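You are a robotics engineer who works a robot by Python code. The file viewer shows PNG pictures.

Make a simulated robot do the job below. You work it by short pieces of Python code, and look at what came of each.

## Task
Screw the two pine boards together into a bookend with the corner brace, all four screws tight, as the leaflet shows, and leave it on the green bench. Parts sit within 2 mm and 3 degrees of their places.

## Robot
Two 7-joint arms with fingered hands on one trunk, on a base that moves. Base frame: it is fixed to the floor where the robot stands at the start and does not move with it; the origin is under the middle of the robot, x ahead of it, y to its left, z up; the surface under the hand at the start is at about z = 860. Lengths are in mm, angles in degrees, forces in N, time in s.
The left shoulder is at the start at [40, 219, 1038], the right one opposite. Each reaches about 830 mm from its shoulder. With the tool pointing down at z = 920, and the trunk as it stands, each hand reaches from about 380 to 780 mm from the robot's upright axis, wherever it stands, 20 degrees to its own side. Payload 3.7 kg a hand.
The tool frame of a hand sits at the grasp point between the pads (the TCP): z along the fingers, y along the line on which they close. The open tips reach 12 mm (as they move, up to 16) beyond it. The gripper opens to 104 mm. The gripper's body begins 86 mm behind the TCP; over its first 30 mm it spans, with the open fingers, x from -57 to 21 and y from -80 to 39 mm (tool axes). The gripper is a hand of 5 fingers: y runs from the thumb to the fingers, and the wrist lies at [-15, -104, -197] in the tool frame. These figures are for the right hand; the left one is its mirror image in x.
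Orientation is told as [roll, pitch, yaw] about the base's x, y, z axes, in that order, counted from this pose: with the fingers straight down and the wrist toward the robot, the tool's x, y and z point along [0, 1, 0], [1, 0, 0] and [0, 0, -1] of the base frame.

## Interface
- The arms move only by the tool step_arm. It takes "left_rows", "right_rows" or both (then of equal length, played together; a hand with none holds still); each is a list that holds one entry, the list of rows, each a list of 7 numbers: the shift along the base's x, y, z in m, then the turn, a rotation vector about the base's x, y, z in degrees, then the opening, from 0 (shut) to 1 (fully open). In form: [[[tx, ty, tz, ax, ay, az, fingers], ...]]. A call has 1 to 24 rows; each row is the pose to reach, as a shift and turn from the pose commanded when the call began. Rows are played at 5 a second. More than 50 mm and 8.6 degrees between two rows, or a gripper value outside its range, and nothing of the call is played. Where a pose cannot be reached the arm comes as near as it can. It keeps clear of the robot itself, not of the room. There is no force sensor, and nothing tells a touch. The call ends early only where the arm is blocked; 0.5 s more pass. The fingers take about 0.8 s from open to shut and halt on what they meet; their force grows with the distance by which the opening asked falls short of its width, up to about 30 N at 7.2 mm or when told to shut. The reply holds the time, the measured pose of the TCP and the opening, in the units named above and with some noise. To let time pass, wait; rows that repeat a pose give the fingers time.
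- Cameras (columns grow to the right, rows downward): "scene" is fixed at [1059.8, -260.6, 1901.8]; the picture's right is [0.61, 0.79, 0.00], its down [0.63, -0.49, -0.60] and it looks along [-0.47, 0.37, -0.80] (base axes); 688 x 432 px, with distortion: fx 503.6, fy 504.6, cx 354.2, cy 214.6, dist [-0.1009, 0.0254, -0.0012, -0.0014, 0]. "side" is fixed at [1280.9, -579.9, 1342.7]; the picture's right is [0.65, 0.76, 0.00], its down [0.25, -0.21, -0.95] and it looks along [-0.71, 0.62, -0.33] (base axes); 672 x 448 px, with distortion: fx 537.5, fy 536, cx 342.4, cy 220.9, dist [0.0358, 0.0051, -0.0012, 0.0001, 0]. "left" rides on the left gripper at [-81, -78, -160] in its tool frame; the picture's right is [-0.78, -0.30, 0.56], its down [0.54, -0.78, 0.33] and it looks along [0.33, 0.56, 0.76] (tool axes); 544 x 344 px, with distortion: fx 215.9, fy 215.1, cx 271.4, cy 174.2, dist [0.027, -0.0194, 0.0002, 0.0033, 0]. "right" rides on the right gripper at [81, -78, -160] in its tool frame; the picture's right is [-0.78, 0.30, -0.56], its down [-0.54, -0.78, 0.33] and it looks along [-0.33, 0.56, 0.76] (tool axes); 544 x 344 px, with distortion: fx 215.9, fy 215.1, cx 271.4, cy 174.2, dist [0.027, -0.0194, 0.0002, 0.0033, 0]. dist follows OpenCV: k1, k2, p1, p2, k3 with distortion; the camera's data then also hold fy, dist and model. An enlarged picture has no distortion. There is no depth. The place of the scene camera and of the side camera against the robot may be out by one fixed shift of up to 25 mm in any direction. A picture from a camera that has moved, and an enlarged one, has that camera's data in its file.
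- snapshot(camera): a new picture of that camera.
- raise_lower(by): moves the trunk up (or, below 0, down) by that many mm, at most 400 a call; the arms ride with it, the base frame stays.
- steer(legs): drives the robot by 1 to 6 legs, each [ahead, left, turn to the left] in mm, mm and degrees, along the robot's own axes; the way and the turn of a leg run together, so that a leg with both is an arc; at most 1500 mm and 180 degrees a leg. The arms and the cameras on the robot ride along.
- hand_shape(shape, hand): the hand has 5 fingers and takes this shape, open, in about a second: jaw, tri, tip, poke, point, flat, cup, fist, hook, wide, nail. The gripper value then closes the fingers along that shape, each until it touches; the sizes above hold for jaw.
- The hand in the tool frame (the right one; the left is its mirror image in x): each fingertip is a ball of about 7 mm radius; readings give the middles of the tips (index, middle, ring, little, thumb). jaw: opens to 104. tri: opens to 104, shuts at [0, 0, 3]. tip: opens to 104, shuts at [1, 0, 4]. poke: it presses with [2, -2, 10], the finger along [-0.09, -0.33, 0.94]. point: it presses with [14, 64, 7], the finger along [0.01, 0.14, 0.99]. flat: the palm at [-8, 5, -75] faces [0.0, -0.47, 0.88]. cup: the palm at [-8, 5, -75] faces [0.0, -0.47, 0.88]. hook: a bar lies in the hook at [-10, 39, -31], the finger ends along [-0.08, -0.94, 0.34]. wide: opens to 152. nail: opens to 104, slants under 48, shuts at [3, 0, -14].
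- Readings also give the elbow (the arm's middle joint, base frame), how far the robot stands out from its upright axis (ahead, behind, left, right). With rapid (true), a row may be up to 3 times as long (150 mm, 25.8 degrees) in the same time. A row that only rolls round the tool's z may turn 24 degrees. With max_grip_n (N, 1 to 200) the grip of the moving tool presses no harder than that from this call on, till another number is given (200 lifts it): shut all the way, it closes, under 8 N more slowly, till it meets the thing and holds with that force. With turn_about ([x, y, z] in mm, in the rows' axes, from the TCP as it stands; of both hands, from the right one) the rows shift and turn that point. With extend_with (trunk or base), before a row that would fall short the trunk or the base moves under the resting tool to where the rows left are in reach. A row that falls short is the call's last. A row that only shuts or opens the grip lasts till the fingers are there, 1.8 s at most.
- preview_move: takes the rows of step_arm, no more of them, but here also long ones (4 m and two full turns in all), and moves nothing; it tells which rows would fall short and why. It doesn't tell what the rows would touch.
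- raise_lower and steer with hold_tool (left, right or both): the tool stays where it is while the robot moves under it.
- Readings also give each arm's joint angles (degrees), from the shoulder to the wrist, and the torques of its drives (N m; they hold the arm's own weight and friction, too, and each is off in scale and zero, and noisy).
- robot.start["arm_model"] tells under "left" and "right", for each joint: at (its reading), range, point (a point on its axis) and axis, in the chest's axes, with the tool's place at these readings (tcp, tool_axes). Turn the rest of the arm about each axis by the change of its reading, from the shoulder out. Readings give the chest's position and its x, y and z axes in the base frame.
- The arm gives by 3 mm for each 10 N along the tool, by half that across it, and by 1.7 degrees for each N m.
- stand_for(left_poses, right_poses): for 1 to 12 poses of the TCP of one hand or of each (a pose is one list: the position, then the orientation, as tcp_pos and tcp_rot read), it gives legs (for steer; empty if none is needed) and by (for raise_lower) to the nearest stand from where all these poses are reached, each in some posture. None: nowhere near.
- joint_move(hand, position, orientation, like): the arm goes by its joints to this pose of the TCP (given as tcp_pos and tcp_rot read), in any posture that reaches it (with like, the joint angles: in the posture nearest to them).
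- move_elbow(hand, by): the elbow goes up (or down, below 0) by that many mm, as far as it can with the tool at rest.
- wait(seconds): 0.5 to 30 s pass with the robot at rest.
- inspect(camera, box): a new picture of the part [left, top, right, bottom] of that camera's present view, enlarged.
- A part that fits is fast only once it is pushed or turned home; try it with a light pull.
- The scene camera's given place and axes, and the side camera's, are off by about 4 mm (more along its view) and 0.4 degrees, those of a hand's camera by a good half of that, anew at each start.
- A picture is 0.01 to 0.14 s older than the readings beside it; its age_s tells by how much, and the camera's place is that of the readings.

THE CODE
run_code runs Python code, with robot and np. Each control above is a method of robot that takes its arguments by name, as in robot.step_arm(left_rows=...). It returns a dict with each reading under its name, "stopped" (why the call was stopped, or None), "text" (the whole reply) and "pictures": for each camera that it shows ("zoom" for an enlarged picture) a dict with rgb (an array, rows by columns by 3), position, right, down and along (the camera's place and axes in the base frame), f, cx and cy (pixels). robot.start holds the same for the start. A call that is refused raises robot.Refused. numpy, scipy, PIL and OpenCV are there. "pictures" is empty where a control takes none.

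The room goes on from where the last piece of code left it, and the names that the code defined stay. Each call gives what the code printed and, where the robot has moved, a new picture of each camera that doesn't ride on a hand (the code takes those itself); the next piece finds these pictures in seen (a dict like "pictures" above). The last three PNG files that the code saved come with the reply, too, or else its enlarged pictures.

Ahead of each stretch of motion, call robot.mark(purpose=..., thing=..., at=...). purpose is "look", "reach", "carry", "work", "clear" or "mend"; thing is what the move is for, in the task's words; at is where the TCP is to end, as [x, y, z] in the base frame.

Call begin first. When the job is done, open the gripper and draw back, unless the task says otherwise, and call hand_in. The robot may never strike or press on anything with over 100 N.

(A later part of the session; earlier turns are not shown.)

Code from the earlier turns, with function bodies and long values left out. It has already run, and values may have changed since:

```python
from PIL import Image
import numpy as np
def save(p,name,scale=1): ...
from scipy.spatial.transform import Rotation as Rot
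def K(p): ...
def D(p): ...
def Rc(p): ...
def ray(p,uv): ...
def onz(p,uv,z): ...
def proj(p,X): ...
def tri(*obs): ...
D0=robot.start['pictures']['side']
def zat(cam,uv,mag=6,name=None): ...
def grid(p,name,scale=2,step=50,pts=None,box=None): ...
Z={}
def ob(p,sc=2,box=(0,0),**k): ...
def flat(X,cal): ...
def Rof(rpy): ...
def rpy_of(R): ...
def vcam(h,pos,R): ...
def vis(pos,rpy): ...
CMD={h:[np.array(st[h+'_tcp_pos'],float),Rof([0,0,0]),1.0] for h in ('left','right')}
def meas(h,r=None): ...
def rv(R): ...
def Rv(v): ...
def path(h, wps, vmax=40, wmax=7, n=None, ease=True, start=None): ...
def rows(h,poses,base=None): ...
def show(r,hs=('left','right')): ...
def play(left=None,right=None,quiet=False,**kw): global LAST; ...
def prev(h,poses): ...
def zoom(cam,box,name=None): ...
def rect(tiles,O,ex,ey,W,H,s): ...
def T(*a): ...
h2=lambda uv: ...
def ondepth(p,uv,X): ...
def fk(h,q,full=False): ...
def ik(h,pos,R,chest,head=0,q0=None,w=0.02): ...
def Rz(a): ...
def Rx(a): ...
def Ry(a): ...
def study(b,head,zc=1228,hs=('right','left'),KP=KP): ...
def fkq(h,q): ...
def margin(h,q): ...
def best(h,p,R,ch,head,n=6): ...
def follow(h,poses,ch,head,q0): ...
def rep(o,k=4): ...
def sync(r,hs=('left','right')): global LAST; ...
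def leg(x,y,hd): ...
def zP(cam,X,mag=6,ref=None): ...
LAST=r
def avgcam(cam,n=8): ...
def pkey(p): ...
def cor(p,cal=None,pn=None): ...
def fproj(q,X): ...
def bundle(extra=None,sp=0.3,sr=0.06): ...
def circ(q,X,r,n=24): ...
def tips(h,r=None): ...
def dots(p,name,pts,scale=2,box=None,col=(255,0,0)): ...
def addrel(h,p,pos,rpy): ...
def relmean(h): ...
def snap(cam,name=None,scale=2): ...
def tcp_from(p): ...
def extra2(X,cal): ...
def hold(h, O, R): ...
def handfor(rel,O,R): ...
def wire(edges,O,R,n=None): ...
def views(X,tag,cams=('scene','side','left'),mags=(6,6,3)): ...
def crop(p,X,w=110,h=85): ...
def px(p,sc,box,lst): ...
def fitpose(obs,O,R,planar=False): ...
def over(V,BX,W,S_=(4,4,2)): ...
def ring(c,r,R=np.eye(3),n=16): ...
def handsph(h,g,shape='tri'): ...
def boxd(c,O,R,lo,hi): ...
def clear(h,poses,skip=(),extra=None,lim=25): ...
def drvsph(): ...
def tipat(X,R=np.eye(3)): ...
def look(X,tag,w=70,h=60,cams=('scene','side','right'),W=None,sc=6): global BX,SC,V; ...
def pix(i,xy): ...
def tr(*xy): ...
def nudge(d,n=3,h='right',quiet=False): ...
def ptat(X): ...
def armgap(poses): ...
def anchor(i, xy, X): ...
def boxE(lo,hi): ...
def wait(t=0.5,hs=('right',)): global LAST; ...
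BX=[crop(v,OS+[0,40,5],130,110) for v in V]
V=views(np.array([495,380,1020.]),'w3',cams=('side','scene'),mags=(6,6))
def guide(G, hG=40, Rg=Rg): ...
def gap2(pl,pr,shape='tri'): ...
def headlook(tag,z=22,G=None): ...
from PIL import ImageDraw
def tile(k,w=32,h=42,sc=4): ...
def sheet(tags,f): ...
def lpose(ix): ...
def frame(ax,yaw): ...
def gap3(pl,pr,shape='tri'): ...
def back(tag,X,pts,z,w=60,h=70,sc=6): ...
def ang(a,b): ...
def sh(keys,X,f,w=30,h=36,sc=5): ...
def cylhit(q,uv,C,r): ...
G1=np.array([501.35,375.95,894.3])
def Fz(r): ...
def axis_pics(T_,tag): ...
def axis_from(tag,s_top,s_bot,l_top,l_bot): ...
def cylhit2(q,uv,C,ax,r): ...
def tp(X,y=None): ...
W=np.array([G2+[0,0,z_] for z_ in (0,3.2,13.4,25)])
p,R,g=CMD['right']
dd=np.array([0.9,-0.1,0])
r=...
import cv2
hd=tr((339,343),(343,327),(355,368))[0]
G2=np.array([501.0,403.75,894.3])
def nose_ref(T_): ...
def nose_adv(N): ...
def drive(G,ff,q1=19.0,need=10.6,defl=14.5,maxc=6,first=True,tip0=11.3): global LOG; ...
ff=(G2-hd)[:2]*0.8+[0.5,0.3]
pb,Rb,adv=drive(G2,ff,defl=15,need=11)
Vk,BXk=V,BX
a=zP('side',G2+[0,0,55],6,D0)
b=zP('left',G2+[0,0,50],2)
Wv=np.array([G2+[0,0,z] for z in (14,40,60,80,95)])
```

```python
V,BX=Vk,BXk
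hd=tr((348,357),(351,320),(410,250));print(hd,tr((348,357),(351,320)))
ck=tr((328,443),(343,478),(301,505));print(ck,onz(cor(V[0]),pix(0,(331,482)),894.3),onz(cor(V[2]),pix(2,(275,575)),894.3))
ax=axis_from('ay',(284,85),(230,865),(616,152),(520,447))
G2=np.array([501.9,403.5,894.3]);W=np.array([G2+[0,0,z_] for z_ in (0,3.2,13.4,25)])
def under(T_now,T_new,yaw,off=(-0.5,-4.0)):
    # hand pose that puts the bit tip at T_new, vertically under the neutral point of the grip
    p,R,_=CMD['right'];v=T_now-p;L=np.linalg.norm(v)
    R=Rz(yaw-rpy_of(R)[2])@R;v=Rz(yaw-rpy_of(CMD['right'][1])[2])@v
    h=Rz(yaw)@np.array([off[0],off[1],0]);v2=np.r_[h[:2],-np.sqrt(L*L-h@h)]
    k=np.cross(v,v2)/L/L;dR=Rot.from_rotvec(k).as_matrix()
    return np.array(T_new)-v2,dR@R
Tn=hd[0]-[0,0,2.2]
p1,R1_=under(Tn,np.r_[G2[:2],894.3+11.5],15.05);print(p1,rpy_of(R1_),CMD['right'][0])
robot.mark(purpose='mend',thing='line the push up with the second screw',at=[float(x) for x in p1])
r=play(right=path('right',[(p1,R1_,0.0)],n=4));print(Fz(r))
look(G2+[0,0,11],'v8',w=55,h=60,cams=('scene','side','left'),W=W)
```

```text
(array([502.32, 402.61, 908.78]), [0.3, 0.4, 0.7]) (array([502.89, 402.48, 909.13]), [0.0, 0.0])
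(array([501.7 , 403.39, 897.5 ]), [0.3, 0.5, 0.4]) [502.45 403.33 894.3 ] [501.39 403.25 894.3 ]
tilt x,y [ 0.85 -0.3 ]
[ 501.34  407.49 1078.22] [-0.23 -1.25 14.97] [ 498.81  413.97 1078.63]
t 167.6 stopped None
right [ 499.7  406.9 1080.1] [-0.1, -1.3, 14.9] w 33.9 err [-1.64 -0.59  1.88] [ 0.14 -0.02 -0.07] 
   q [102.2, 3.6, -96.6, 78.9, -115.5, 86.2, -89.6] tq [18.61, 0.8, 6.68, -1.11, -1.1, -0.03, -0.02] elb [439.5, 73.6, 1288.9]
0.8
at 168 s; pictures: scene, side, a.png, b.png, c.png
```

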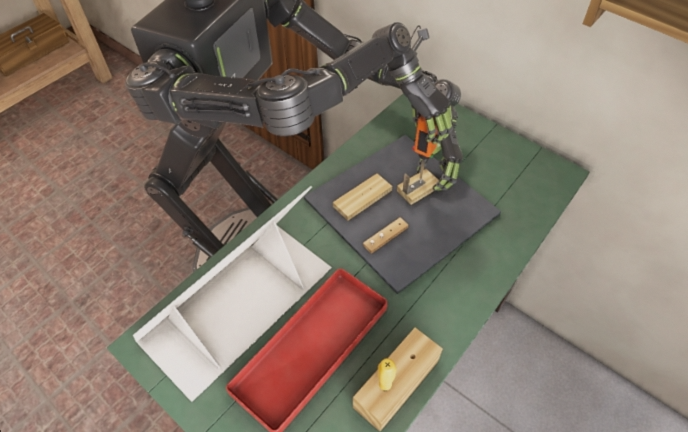

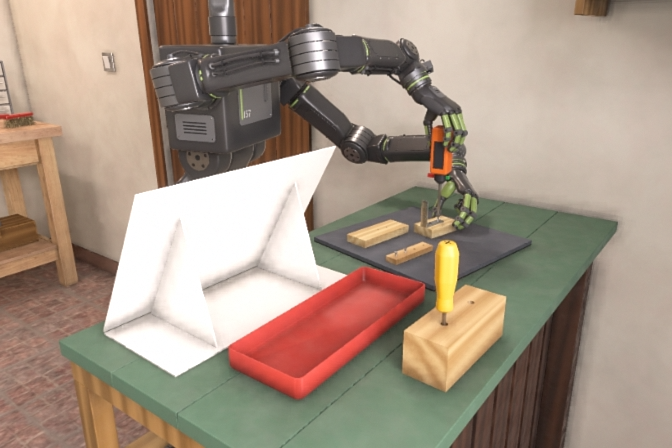

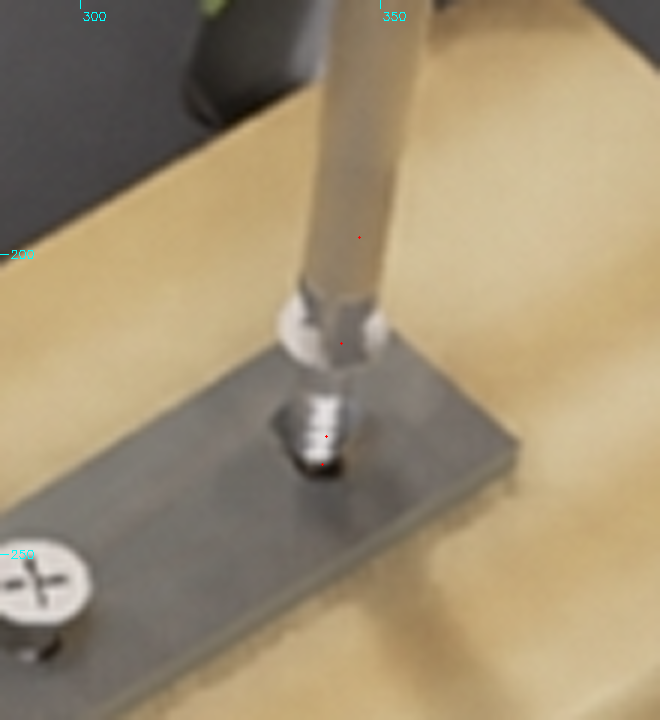

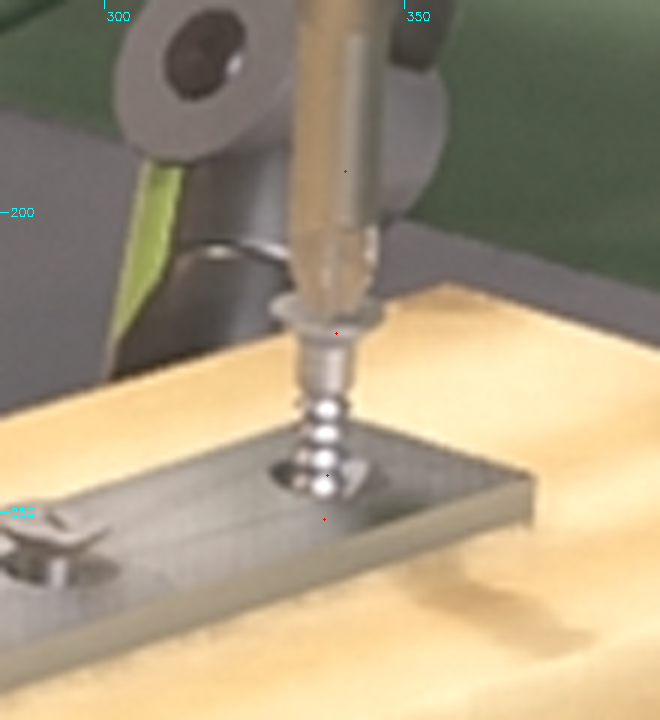

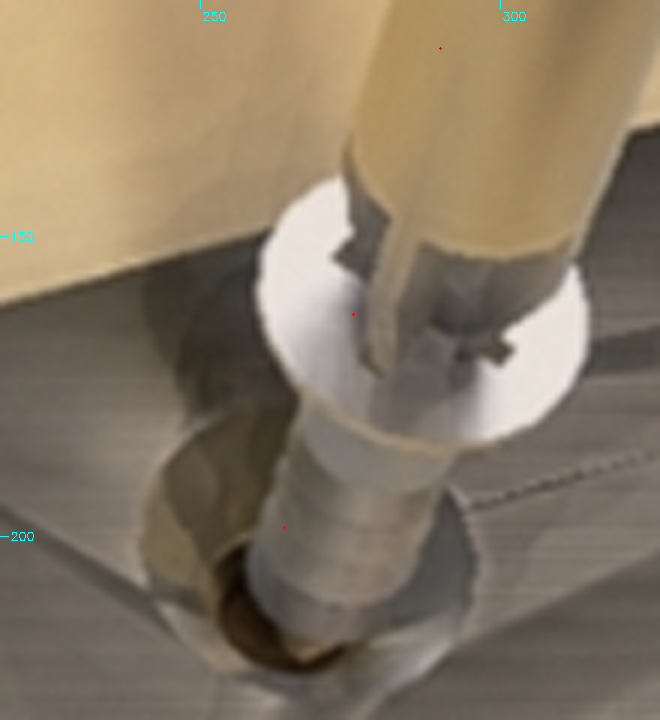

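```python
hd=tr((333,329),(327,315),(423,310));print(hd,tr((333,329),(327,315)))
ck=tr((318,430),(326,476),(309,547));print(ck,tr((318,430),(326,476)),onz(cor(V[0]),pix(0,(320,466)),894.3),onz(cor(V[2]),pix(2,(283,612)),894.3))
print('left only: head',onz(cor(V[2]),pix(2,(423,310)),909.0),'csk',onz(cor(V[2]),pix(2,(309,547)),897.5))
```

```text
(array([501.21, 402.8 , 909.05]), [0.2, 0.3, 0.5]) (array([501.27, 403.16, 908.93]), [0.1, 0.1])
(array([501.37, 403.35, 897.47]), [0.2, 0.5, 0.3]) (array([501.21, 403.76, 897.21]), [0.3, 0.3]) [501.95 403.3  894.3 ] [501.18 403.28 894.3 ]
left only: head [500.84 402.4  909.  ] csk [501.19 403.13 897.5 ]
at 168 s; pictures: none, as the robot has not moved
```

```python
G2=np.array([501.4,403.35,894.3]);W=np.array([G2+[0,0,z_] for z_ in (0,3.2,13.4,25)])
p,R,g=CMD['right'];dd=np.array([0.3,0.6,0])
r=play(right=[(p+dd+[0,0,dz],R,0.0) for dz in (-1.0,-2.3)]);print(Fz(r))
look(G2+[0,0,11],'v9',w=55,h=60,cams=('scene','side','left'),W=W)
```

```text
t 168.1 stopped None
right [ 499.6  407.5 1078.9] [-0.2, -1.3, 15.0] w 33.9 err [-2.04 -0.59  2.98] [ 0.05 -0.04  0.03] 
   q [102.0, 3.4, -96.7, 78.6, -115.6, 86.1, -89.6] tq [18.67, 0.63, 6.26, -1.21, -1.19, -0.02, 0.03] elb [439.0, 72.4, 1289.0]
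0.7
at 168 s; pictures: scene, side, a.png, b.png, c.png
```

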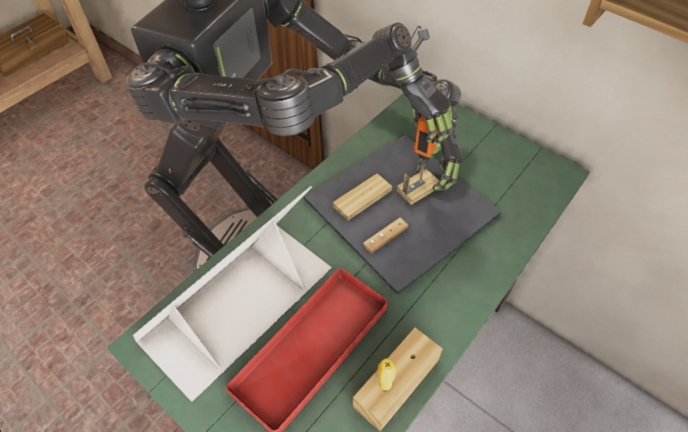

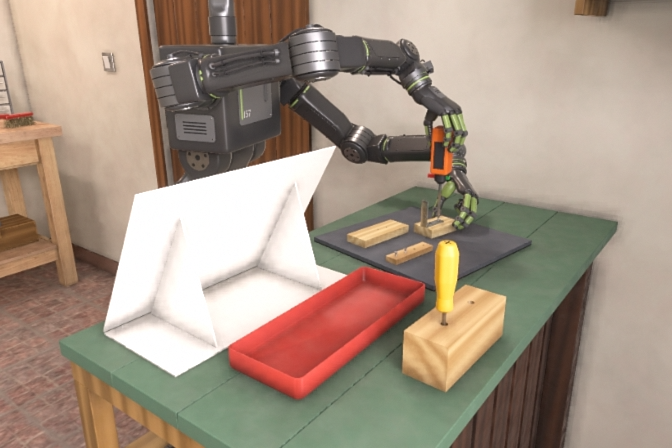

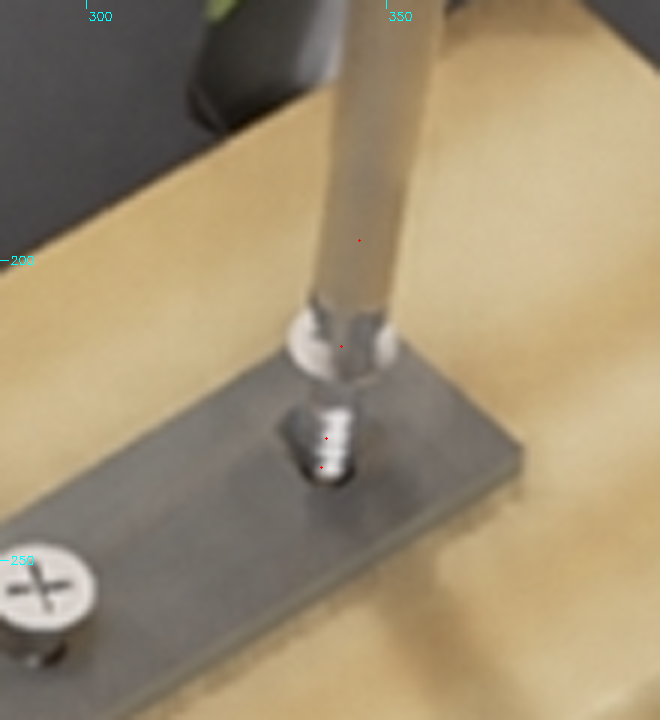

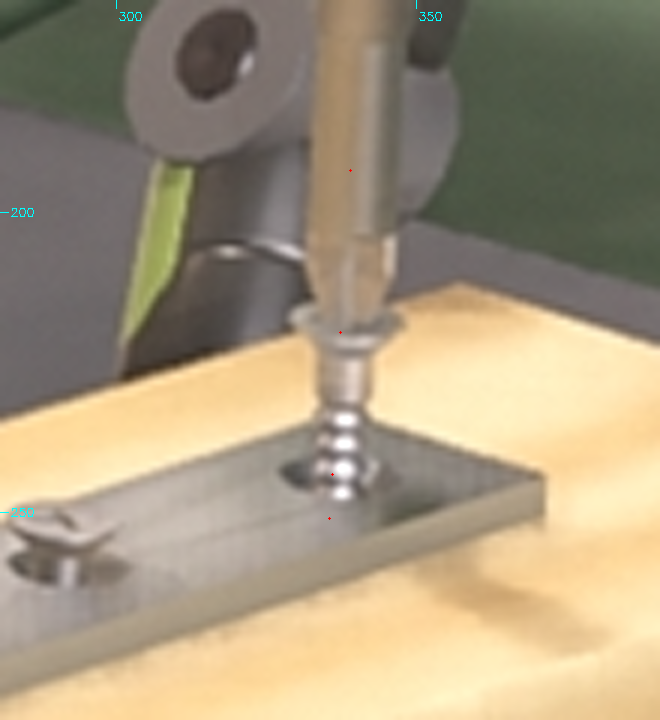

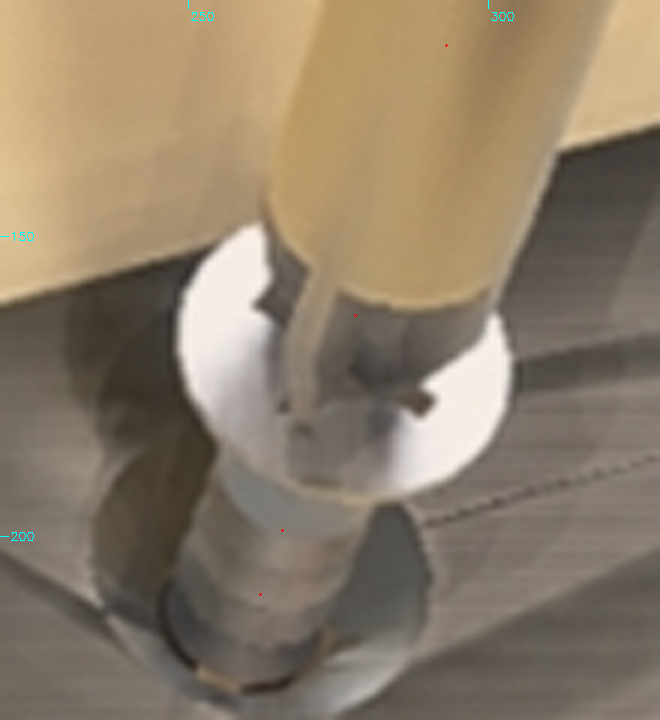

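```python
hd=tr((343,342),(348,322),(345,360))[0];ck=tr((322,432),(335,474),(262,560))[0];print(hd,ck,hd-ck)
def drive(G,ff,q1=19.0,need=10.6,defl=14.5,maxc=7,tip0=11.3,fresh=True):
    global LOG
    p,R,_=CMD['right'];p=p.copy();ff=np.r_[ff,0]
    N=nose_ref(G+[0,0,tip0]);LOG=[]
    F=lambda r:round((q1-r['right_joint torques'][0])/0.47,1)
    rows_=[(p+ff*0.7+[0,0,-3.5],R,0.0),(p+ff+[0,0,-defl],R,0.0),(p+ff+[0,0,-defl-0.6],R,0.0),(p+ff+[0,0,-defl-1.2],R,0.0)]
    z=-defl-1.2;last=-9
    for c in range(maxc):
        r=play(right=rows_,quiet=True);adv,sc_,a=nose_adv(N);LOG.append(a)
        print(c,'t',r['time_s'],'F',F(r),'adv',round(adv,2),round(sc_,2),'z',r['right_tcp_pos'],r['right_tcp_rot'],r['right_joint torques'][4:])
        if r['stopped'] or adv-last<0.4 or (fresh and c==1 and adv<3.0): break
        last=adv
        zt=-(defl+1.5)-min(adv+2.0,need)
        rows_=[(p+ff+[0,0,z+(zt-z)*k],R,0.0) for k in (0.6,1.0)];z=zt
    return p+ff,R,adv
def logpic(f='a.png'): Image.fromarray(np.hstack([a['rgb'][260:380,290:380] for a in LOG])).resize((270*len(LOG),360),Image.BICUBIC).save(f)
robot.mark(purpose='work',thing='drive the second screw tight',at=[float(x) for x in CMD['right'][0]+[0,0,-12]])
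ff=(ck-hd)[:2]*0.8+[0.5,0.3];print(ff)
pb,Rb,adv=drive(G2,ff,defl=15,need=11)
if adv>7: play(right=[(pb+[0,0,z],Rb,0.0) for z in (-12,-6,2)])
else: play(right=[(pb+[0,0,-1.8],Rb,0.0)])
look(G2+[0,0,8],'v10',w=55,h=60,cams=('scene','side','left'),W=W);logpic()
```

```text
[500.83 404.15 907.66] [500.85 403.97 897.2 ] [-0.01  0.18 10.47]
[0.51 0.16]
0 t 169.4 F 27.9 adv 1.49 0.94 z [501.3, 409.7, 1076.8] [0.1, -2.0, 15.1] [1.49, 0.26, -0.08]
1 t 170.6 F 33.9 adv 1.8 0.94 z [502.3, 409.7, 1075.8] [0.2, -2.2, 15.0] [2.31, 0.37, -0.13]
t 171.7 stopped None
right [ 500.2  409.1 1075.3] [-0.2, -1.3, 15.0] w 34.3 err [-1.96  0.85  1.18] [ 0.05 -0.04  0.03] 
   q [100.3, 3.4, -95.5, 78.3, -117.5, 86.7, -90.1] tq [18.03, 1.12, 5.51, -0.62, -0.83, 0.19, -0.01] elb [439.9, 73.7, 1282.1]
at 172 s; pictures: scene, side, b.png, c.png, a.png
```

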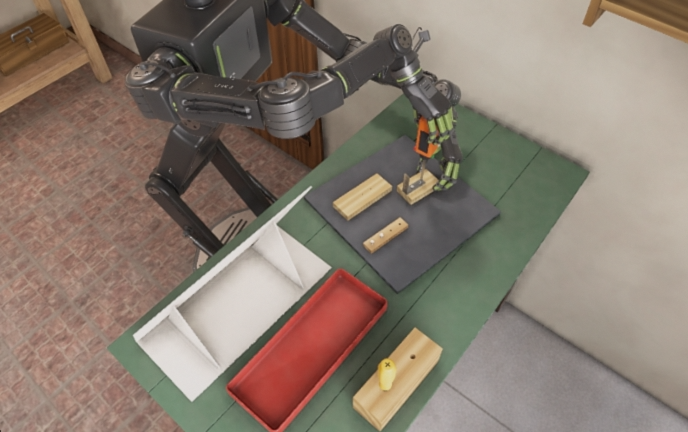

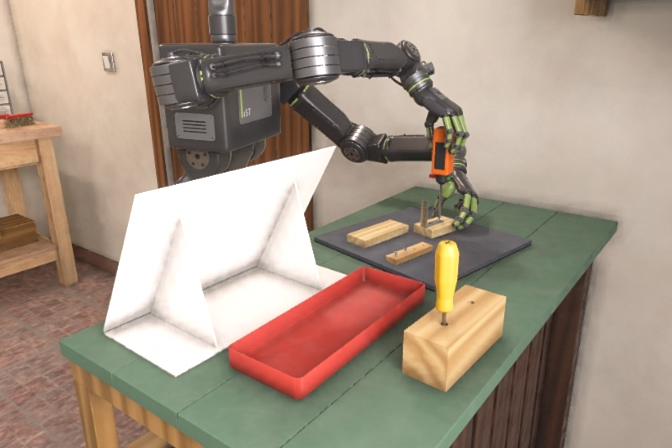

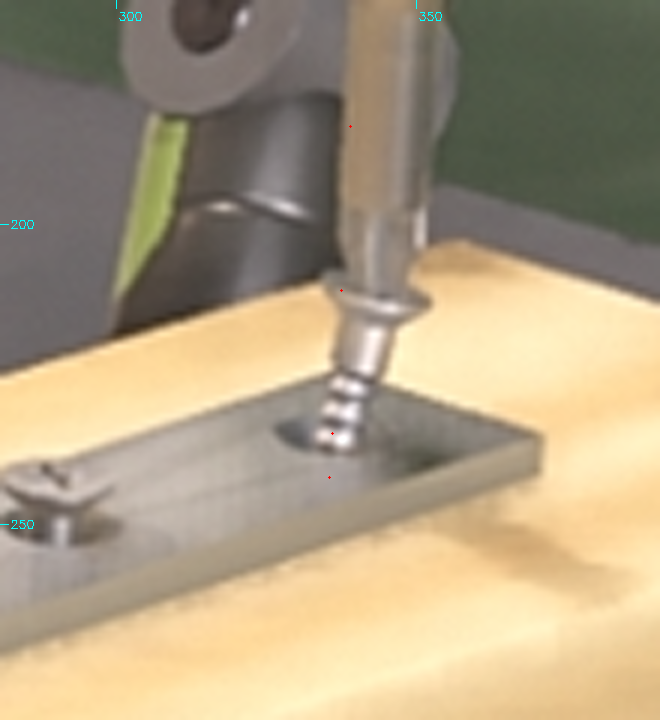

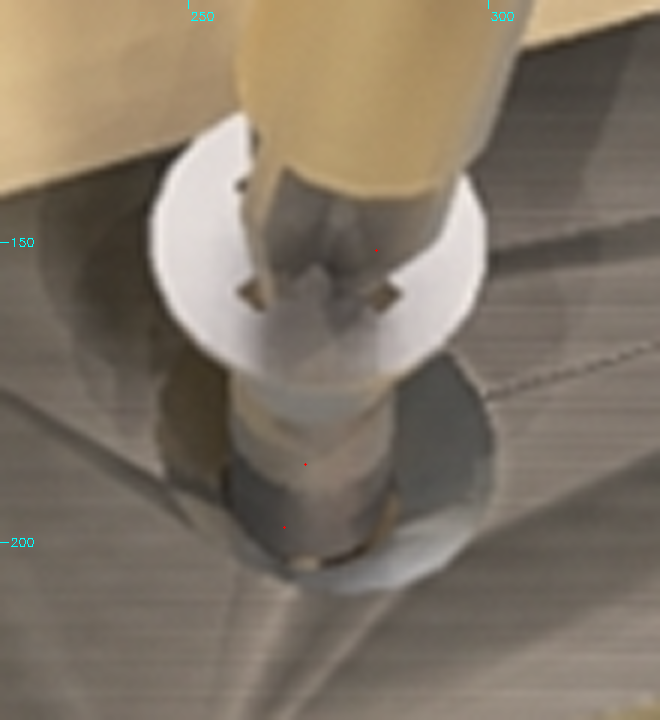

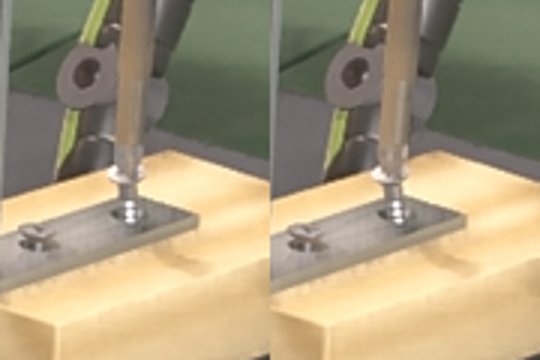

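```python
from scipy import ndimage as ndi
def findhead(v,X,rng=4.2):
    q=cor(v);im=v['rgb'].astype(float);g=im.min(axis=2);g=ndi.gaussian_filter(g,0.7)
    u0=proj(q,X)[0];J=np.c_[proj(q,X+[1,0,0])[0]-u0,proj(q,X+[0,1,0])[0]-u0]
    up=proj(q,X+[0,0,1])[0]-u0;up/=np.linalg.norm(up)
    th=np.linspace(0,2*np.pi,72,endpoint=False);dirs=np.c_[np.cos(th),np.sin(th)]@J.T
    keep=(dirs/np.linalg.norm(dirs,axis=1)[:,None])@up<0.55;dirs=dirs[keep]
    best=None
    def score(C):
        a=ndi.map_coordinates(g,[(C[:,None,1]+3.65*dirs[None,:,1]),(C[:,None,0]+3.65*dirs[None,:,0])],order=1)
        b=ndi.map_coordinates(g,[(C[:,None,1]+4.3*dirs[None,:,1]),(C[:,None,0]+4.3*dirs[None,:,0])],order=1)
        return np.sqrt(np.clip(a-b,0,None)).mean(axis=1)
    s=np.arange(-rng,rng+.01,0.15);E=np.array([(x,y) for x in s for y in s]);sc_=score(u0+E@J.T);e=E[sc_.argmax()]
    s=np.arange(-.2,.21,0.04);E=e+np.array([(x,y) for x in s for y in s]);sc_=score(u0+E@J.T);e=E[sc_.argmax()]
    return e,float(sc_.max()),u0+J@e,J
tl=[]
for k,X in (('v6left',G2),('v8left',G2),('v9left',G2),('v10left',G2),('u2left',G1),('q8left',G1),('q14left',G1),('t1left',G1)):
    v=Z[k];e,s_,u,J=findhead(v,X+[0,0,13.3]);print(k,np.round(e,2),round(s_,1))
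    b=crop(v,X+[0,0,12],50,50);im=Image.fromarray(v['rgb']).crop(b).resize((300,300),Image.BICUBIC);d=ImageDraw.Draw(im)
    for t in np.linspace(0,6.28,30):
        w_=(u+J@np.array([np.cos(t),np.sin(t)])*4-b[:2]+.5)*3;d.ellipse((w_[0]-1,w_[1]-1,w_[0]+1,w_[1]+1),fill=(255,0,0))
    tl.append(np.array(im))
Image.fromarray(np.vstack([np.hstack(tl[:4]),np.hstack(tl[4:])])).save('a.png')
V[0]=Z['v10scene'];dots(V[0],'b.png',proj(cor(V[0]),W),scale=6,box=BX[0])
```

```text
v6left [-1.84  0.79] 9.7
v8left [ 0.3  -1.61] 9.1
v9left [-0.9   0.68] 9.5
v10left [0.53 1.31] 9.4
u2left [-0.97  0.52] 9.8
q8left [-2.63 -1.8 ] 6.8
q14left [-2.51 -1.2 ] 9.8
t1left [-0.71 -1.8 ] 8.3
at 172 s; pictures: a.png, b.png
```

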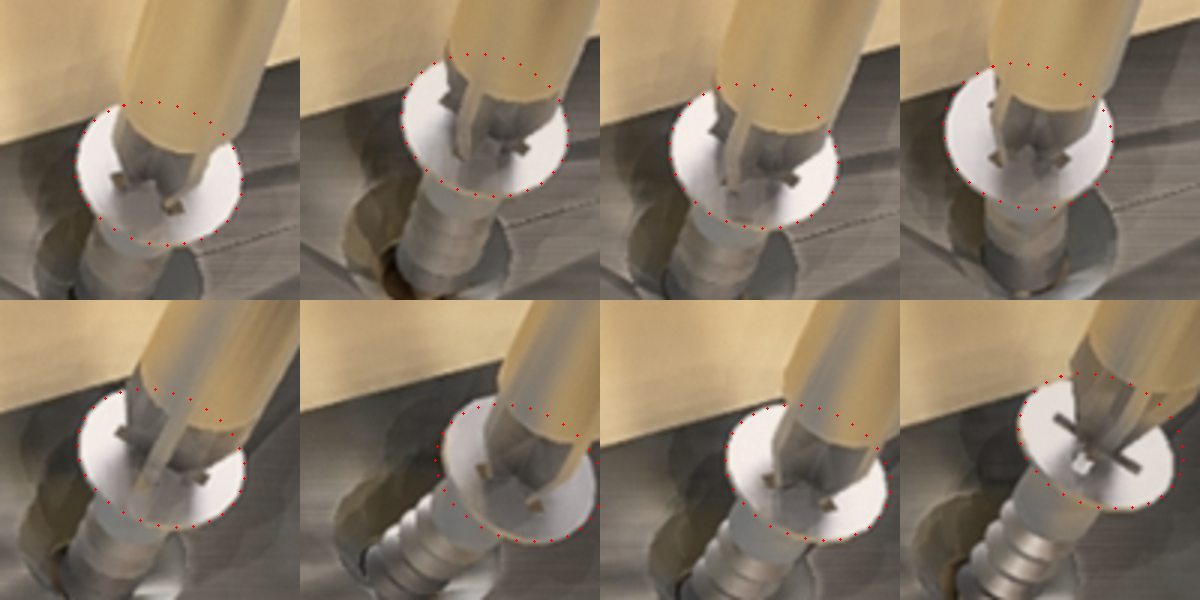

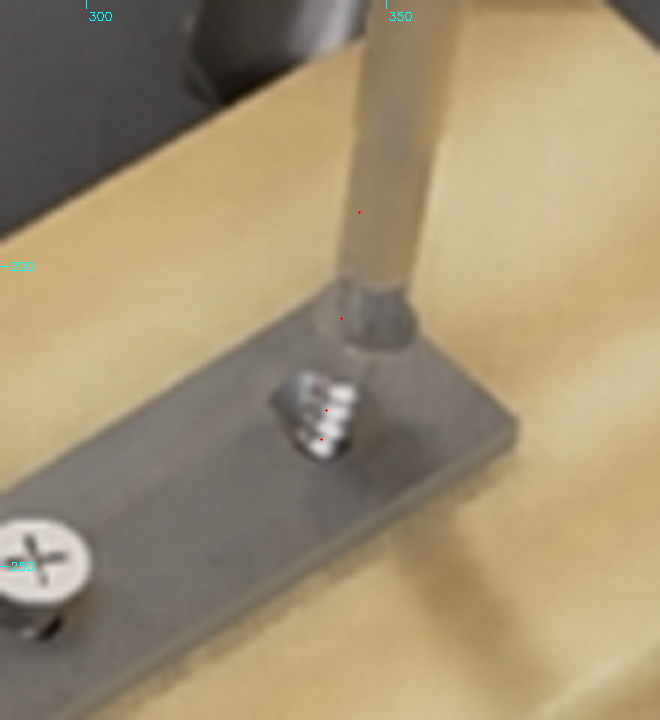

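```python
def findfull(v,X,rng=3):
    q=cor(v);g=ndi.gaussian_filter(v['rgb'].astype(float).min(axis=2),0.7)
    u0=proj(q,X)[0];J=np.c_[proj(q,X+[1,0,0])[0]-u0,proj(q,X+[0,1,0])[0]-u0]
    th=np.linspace(0,2*np.pi,72,endpoint=False);dirs=np.c_[np.cos(th),np.sin(th)]@J.T
    def score(C):
        a=ndi.map_coordinates(g,[(C[:,None,1]+3.65*dirs[None,:,1]),(C[:,None,0]+3.65*dirs[None,:,0])],order=1)
        b=ndi.map_coordinates(g,[(C[:,None,1]+4.3*dirs[None,:,1]),(C[:,None,0]+4.3*dirs[None,:,0])],order=1)
        return np.sqrt(np.clip(a-b,0,None)).mean(axis=1)
    s=np.arange(-rng,rng+.01,0.15);E=np.array([(x,y) for x in s for y in s]);sc_=score(u0+E@J.T);e=E[sc_.argmax()]
    s=np.arange(-.2,.21,0.04);E=e+np.array([(x,y) for x in s for y in s]);sc_=score(u0+E@J.T)
    return E[sc_.argmax()],float(sc_.max())
H1=np.array([501.1,375.7,900.3])
Gs=np.array([501.0,403.75,894.3])
for k,X,xy in (('v7left',Gs+[0,0,11],(275,575)),('v8left',np.array([501.9,403.5,894.3])+[0,0,11],(283,612))):
    e1,s_=findfull(Z[k],H1);hole=back(k,X,[xy],894.3,w=55,h=60)[0];print(k,e1,s_,hole[:2]-(H1[:2]+e1))
for k in ('v6left','v9left','v10left'):
    e1,s_=findfull(Z[k],H1);e=findhead(Z[k],G2+[0,0,13.3])[0];print(k,G2[:2]+e-(H1[:2]+e1))
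V[1]=Z['v10side'];print(tr((366,312),(377,295)),tr((318,403),(332,433)))
```

```text
v7left [-0.68 -0.53] 11.20766069789194 [ 0.97 28.08]
v8left [-0.86 -0.45] 11.220558325130407 [ 0.94 28.03]
v6left [-0.11 27.95]
v9left [ 0.79 27.69]
v10left [ 0.83 30.01]
(array([501.96, 405.91, 906.93]), [0.4, 0.4]) (array([500.64, 403.74, 897.23]), [0.3, 0.3])
at 172 s; pictures: none, as the robot has not moved
```

```python
D21=np.array([0.95,28.05])
def lean(tag=None,hz=13.3):
    v=zP('left',G2+[0,-8,8],6,Lref)
    if tag: Z[tag+'left']=v
    e1,s1=findfull(v,H1);e,s2,_,_=findhead(v,G2+[0,0,hz])
    return G2[:2]+e-(H1[:2]+e1+D21),s2
Lref=snap('left')
G2=np.array([500.9,403.75,894.3]);W=np.array([G2+[0,0,z_] for z_ in (0,3.2,13.4,25)])
Tn=G2+[0.5,2.0,10.9]
off=Rz(-15.0)@np.array([-4.0,-2.8,0])
p1,R1_=under(Tn,G2+[0,0,10.9-1.0],15.0,off=off[:2]);print(p1,rpy_of(R1_),CMD['right'][0])
robot.mark(purpose='mend',thing='line the push up with the second screw',at=[float(x) for x in p1])
pr=path('right',[(p1+[0,0,1.5],R1_,0.0)],n=3,ease=False)+[(p1,R1_,0.0)]
r=play(right=pr);print(Fz(r),lean('w1'))
look(G2+[0,0,11],'w1',w=55,h=60,cams=('scene','side','left'),W=W)
```

```text
[ 504.9   406.55 1073.07] [-0.05 -0.16 14.98] [ 502.16  408.25 1074.12]
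t 172.8 stopped None
right [ 502.8  407.1 1077.1] [0.4, -0.4, 15.0] w 34.0 err [-2.1   0.55  4.03] [ 0.49 -0.12  0.02] 
   q [100.1, 4.1, -95.0, 78.2, -116.7, 86.4, -90.7] tq [17.82, 0.24, 5.75, -0.63, -0.83, 0.12, -0.01] elb [446.1, 72.6, 1280.5]
2.5 (array([-1.64, -1.24]), 8.687655463137006)
at 173 s; pictures: scene, side, a.png, b.png, c.png
```

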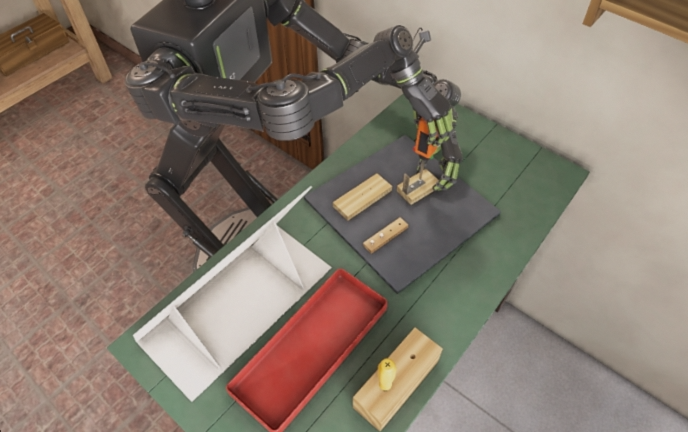

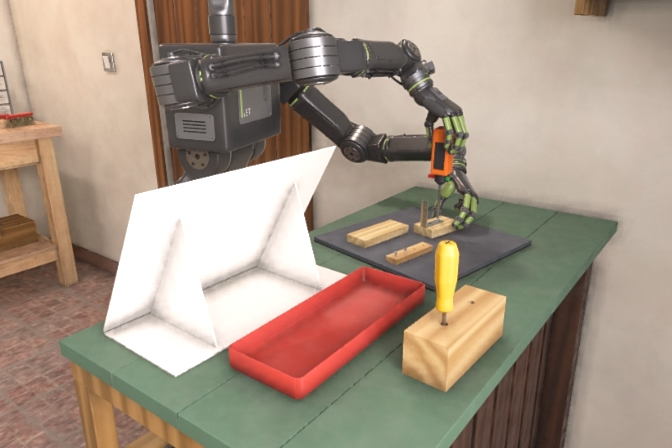

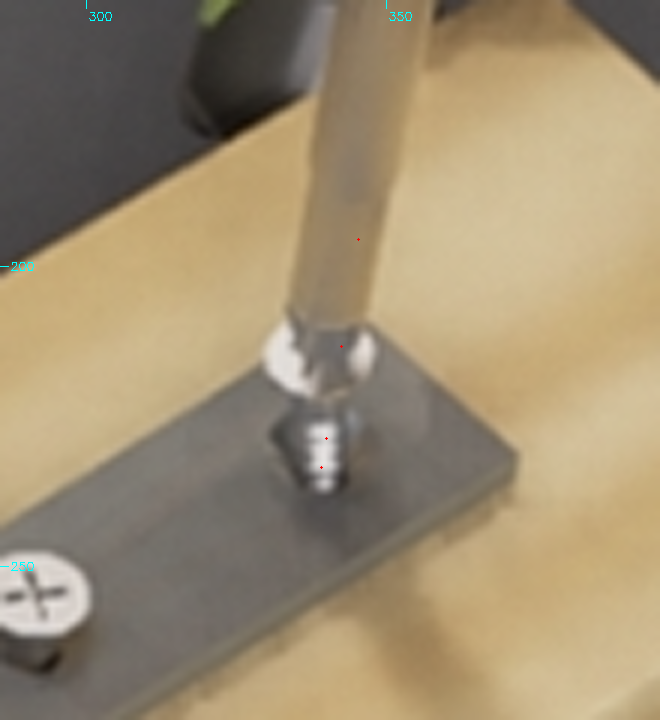

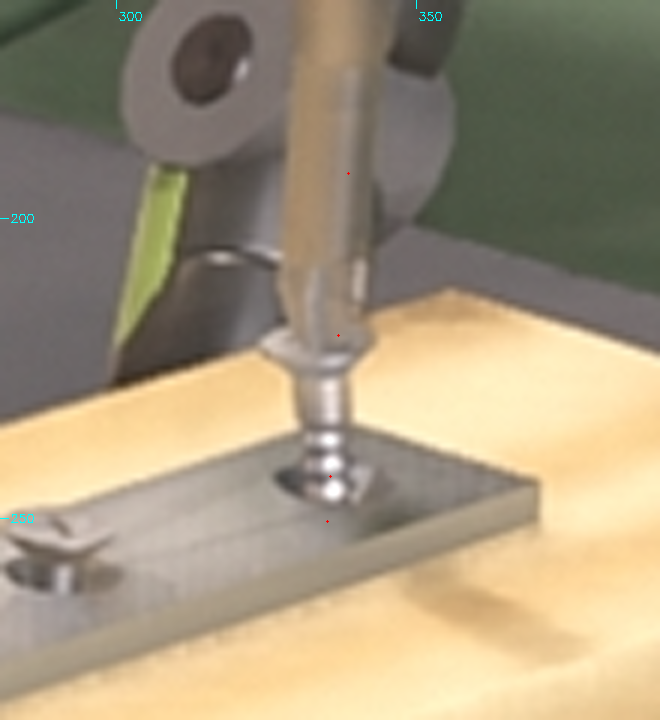

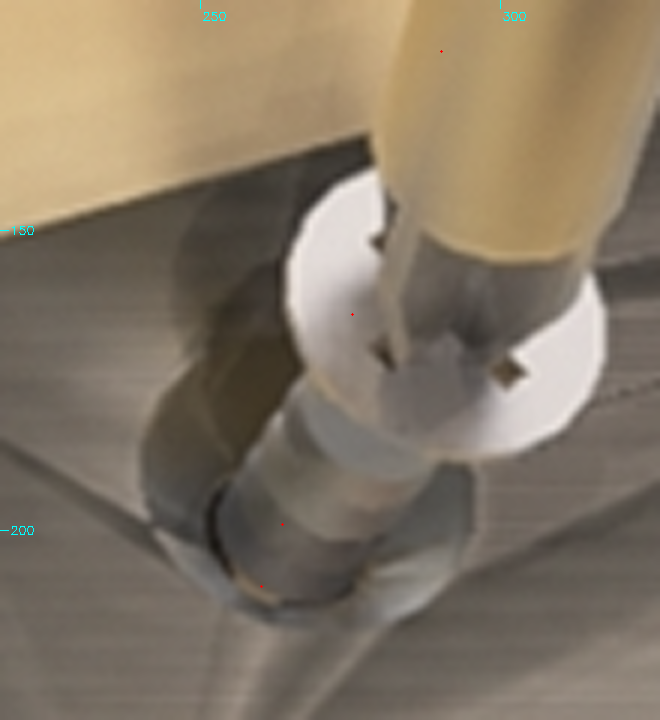

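```python
p,R,g=CMD['right']
r=play(right=[(p+[1.1,0.9,1.3],R,0.0),(p+[1.1,0.9,1.3],R,0.0)]);print(Fz(r),lean('w2'))
look(G2+[0,0,11],'w2',w=55,h=60,cams=('scene','side','left'),W=W)
```

```text
t 173.3 stopped None
right [ 504.1  408.2 1076.3] [0.3, -0.3, 15.0] w 34.0 err [-1.9   0.75  1.93] [ 0.37 -0.05  0.02] 
   q [100.1, 4.0, -95.0, 78.0, -116.6, 86.3, -90.9] tq [18.37, 0.56, 6.14, -0.85, -1.0, 0.0, -0.01] elb [446.1, 72.6, 1280.5]
1.3 (array([-1.07, -1.16]), 9.075506774240393)
at 173 s; pictures: scene, side, a.png, b.png, c.png
```

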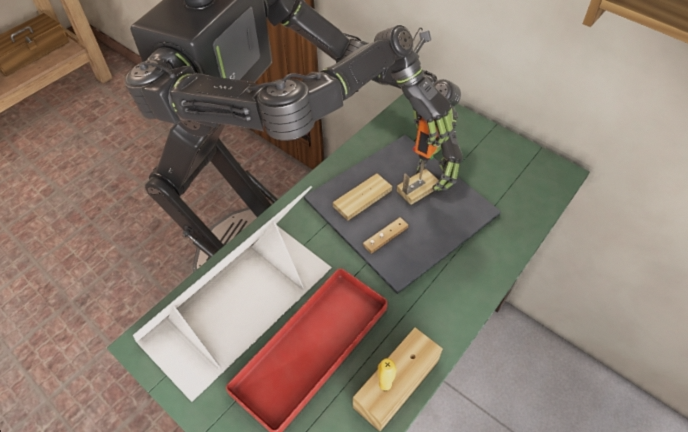

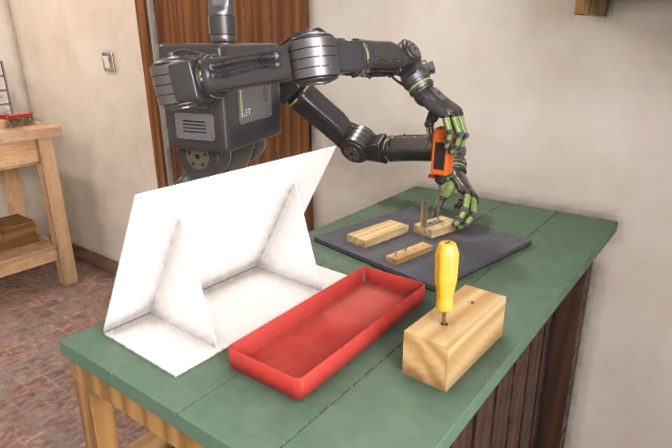

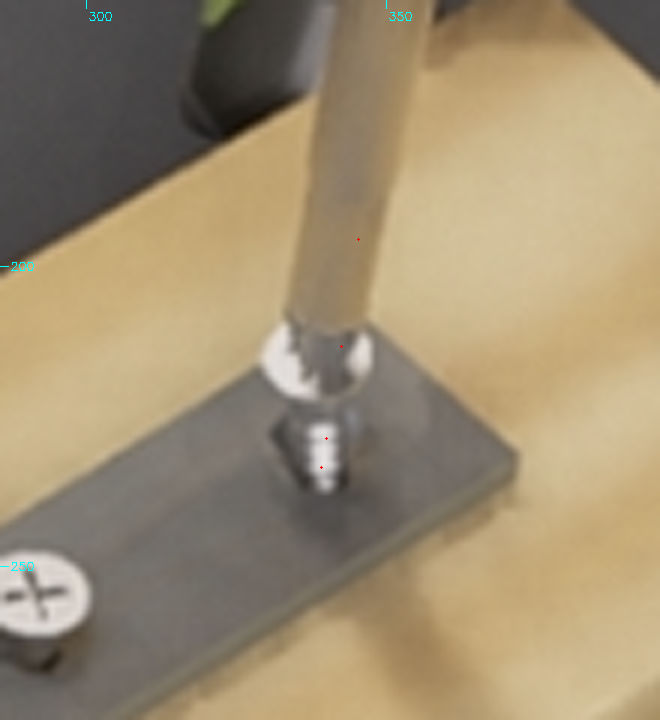

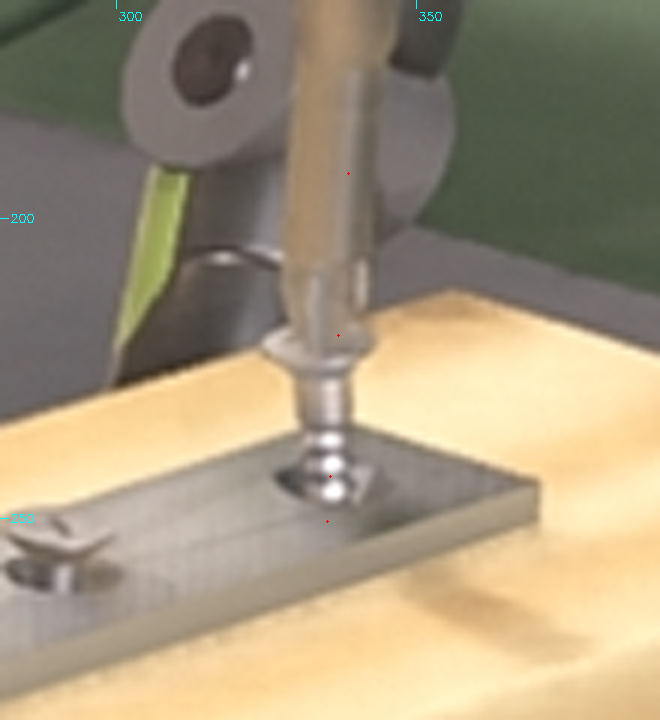

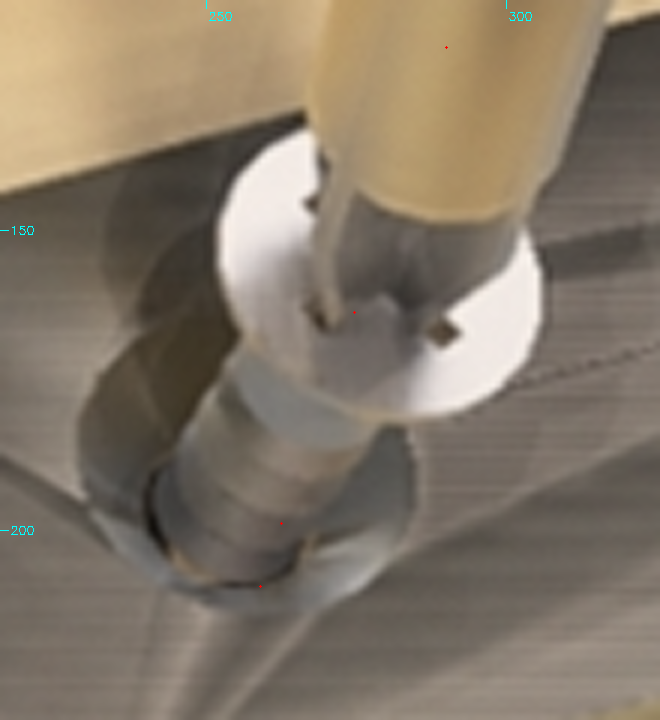

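```python
def start(leanf,q1=19.0,e0=None,maxc=9,gain=0.6):
    global HIST
    p,R,_=CMD['right'];p=p.copy();HIST=[]
    F=lambda r:round((q1-r['right_joint torques'][0])/0.47,1)
    o=np.zeros(2) if e0 is None else -0.8*np.array(e0);d=4.4;bit=False
    for c in range(maxc):
        r=play(right=[(p+np.r_[o,-d],R,0.0)],quiet=True);e,s_=leanf('st%d'%c);f=F(r)
        print(c,'t',r['time_s'],'o',np.round(o,2),'d',round(d,1),'F',f,'e',np.round(e,2),round(s_,1),r['right_tcp_pos'],r['right_tcp_rot'])
        HIST.append((o.copy(),d,f,e))
        if d>6.5 and f<1.0+1.9*d-5.0: bit=True;break
        n_=np.linalg.norm(e)
        o=o-gain*e
        if n_<0.9: d+=2.2
        elif n_>1.6: d=max(3.6,d-1.0)
        if d>12: break
    return bit,p,o,d
robot.mark(purpose='work',thing='start the second screw',at=[float(x) for x in CMD['right'][0]+[0,0,-8]])
Nn=nose_ref(G2+[0,0,11])
bit,pS,oS,dS=start(lean,e0=[-1.07,-1.16],maxc=8)
adv=nose_adv(Nn)[0];print(bit,adv)
if adv<2.2: play(right=[(pS+np.r_[oS,-0.8],CMD['right'][1],0.0)])
n_=len(HIST);sh(['st%dleft'%c for c in range(n_)],G2+[0,0,8],'a.png',w=45,h=55,sc=2)
```

```text
0 t 173.7 o [0.86 0.93] d 4.4 F 8.8 e [-0.02 -2.25] 8.3 [504.0, 408.3, 1075.2] [0.4, -0.4, 14.9]
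1 t 174.2 o [0.87 2.28] d 3.6 F 6.9 e [ 0.73 -2.48] 7.8 [506.0, 411.0, 1075.4] [0.4, -0.3, 15.0]
2 t 175.0 o [0.43 3.77] d 3.6 F 7.1 e [ 1.06 -2.62] 7.7 [506.3, 411.1, 1075.3] [0.3, -0.4, 15.0]
3 t 176.2 o [-0.21  5.34] d 3.6 F 7.0 e [-0.82 -1.68] 8.8 [503.7, 410.9, 1074.7] [0.3, -0.4, 15.0]
4 t 177.4 o [0.29 6.35] d 3.6 F 7.3 e [ 0.01 -2.36] 8.0 [504.6, 413.3, 1075.6] [0.3, -0.3, 15.0]
5 t 178.6 o [0.28 7.76] d 3.6 F 7.4 e [ 0.87 -2.32] 8.1 [504.3, 414.1, 1075.9] [0.1, -0.2, 14.9]
6 t 179.7 o [-0.24  9.15] d 3.6 F 7.3 e [-1.64 -1.17] 8.8 [504.3, 415.7, 1074.6] [0.1, -0.2, 14.9]
7 t 180.7 o [0.74 9.86] d 3.6 F 7.3 e [2.07 2.55] 7.2 [505.8, 416.7, 1075.3] [0.2, -0.3, 14.9]
False -0.25867949244216476
t 182.2 stopped None
right [ 503.9  414.5 1076.8] [0.1, -0.2, 14.9] w 33.7 err [-1.6  -1.28  3.23] [ 0.15 -0.   -0.08] 
   q [100.0, 2.4, -95.1, 75.3, -116.5, 86.0, -92.0] tq [17.44, 0.13, 5.85, -0.95, -0.76, -0.16, -0.05] elb [441.9, 80.1, 1279.8]
at 182 s; pictures: scene, side, a.png
```

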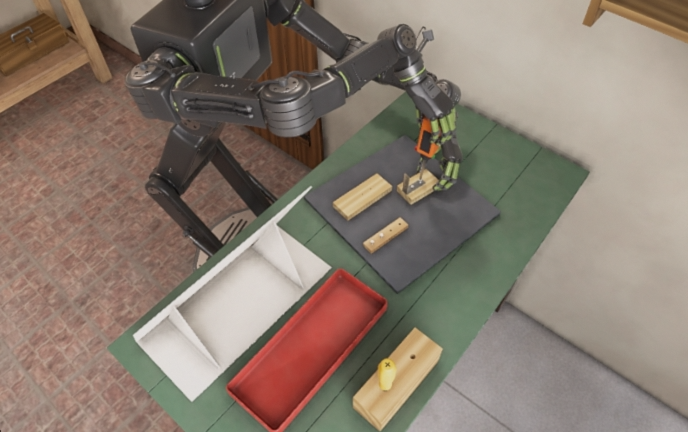

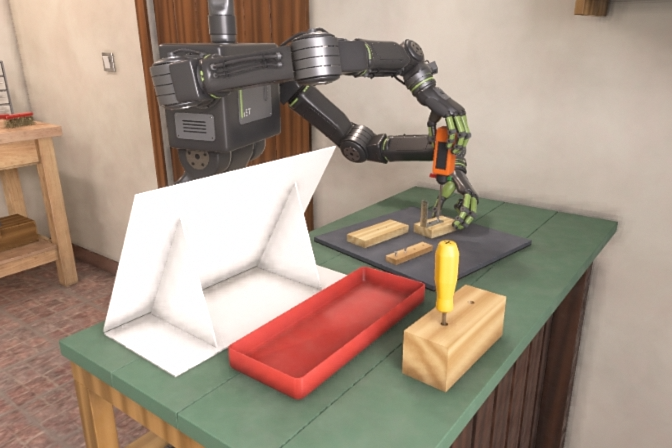

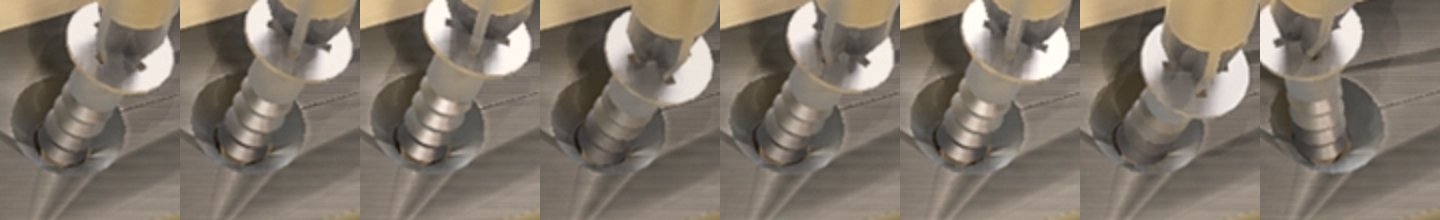

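```python
print(lean('w3'),LAST['right_fingertips'],LAST['right_width'])
look(G2+[0,0,11],'w3',w=55,h=60,cams=('side',),W=W)
a=zP('side',[503,410,1100],3.5,D0);save(a,'b.png',2)
s=snap('right');Image.fromarray(s['rgb']).resize((1088,688),Image.BICUBIC).save('c.png')
```

```text
(array([-0.4 , -0.53]), 9.451547746651938) [[7.8, 27.1, 3.1], [-11.0, 29.3, 3.5], [-27.9, 29.5, 1.5], [-43.1, 23.8, -12.3], [-3.7, -23.1, 1.4]] 33.7
at 182 s; pictures: a.png, b.png, c.png
```

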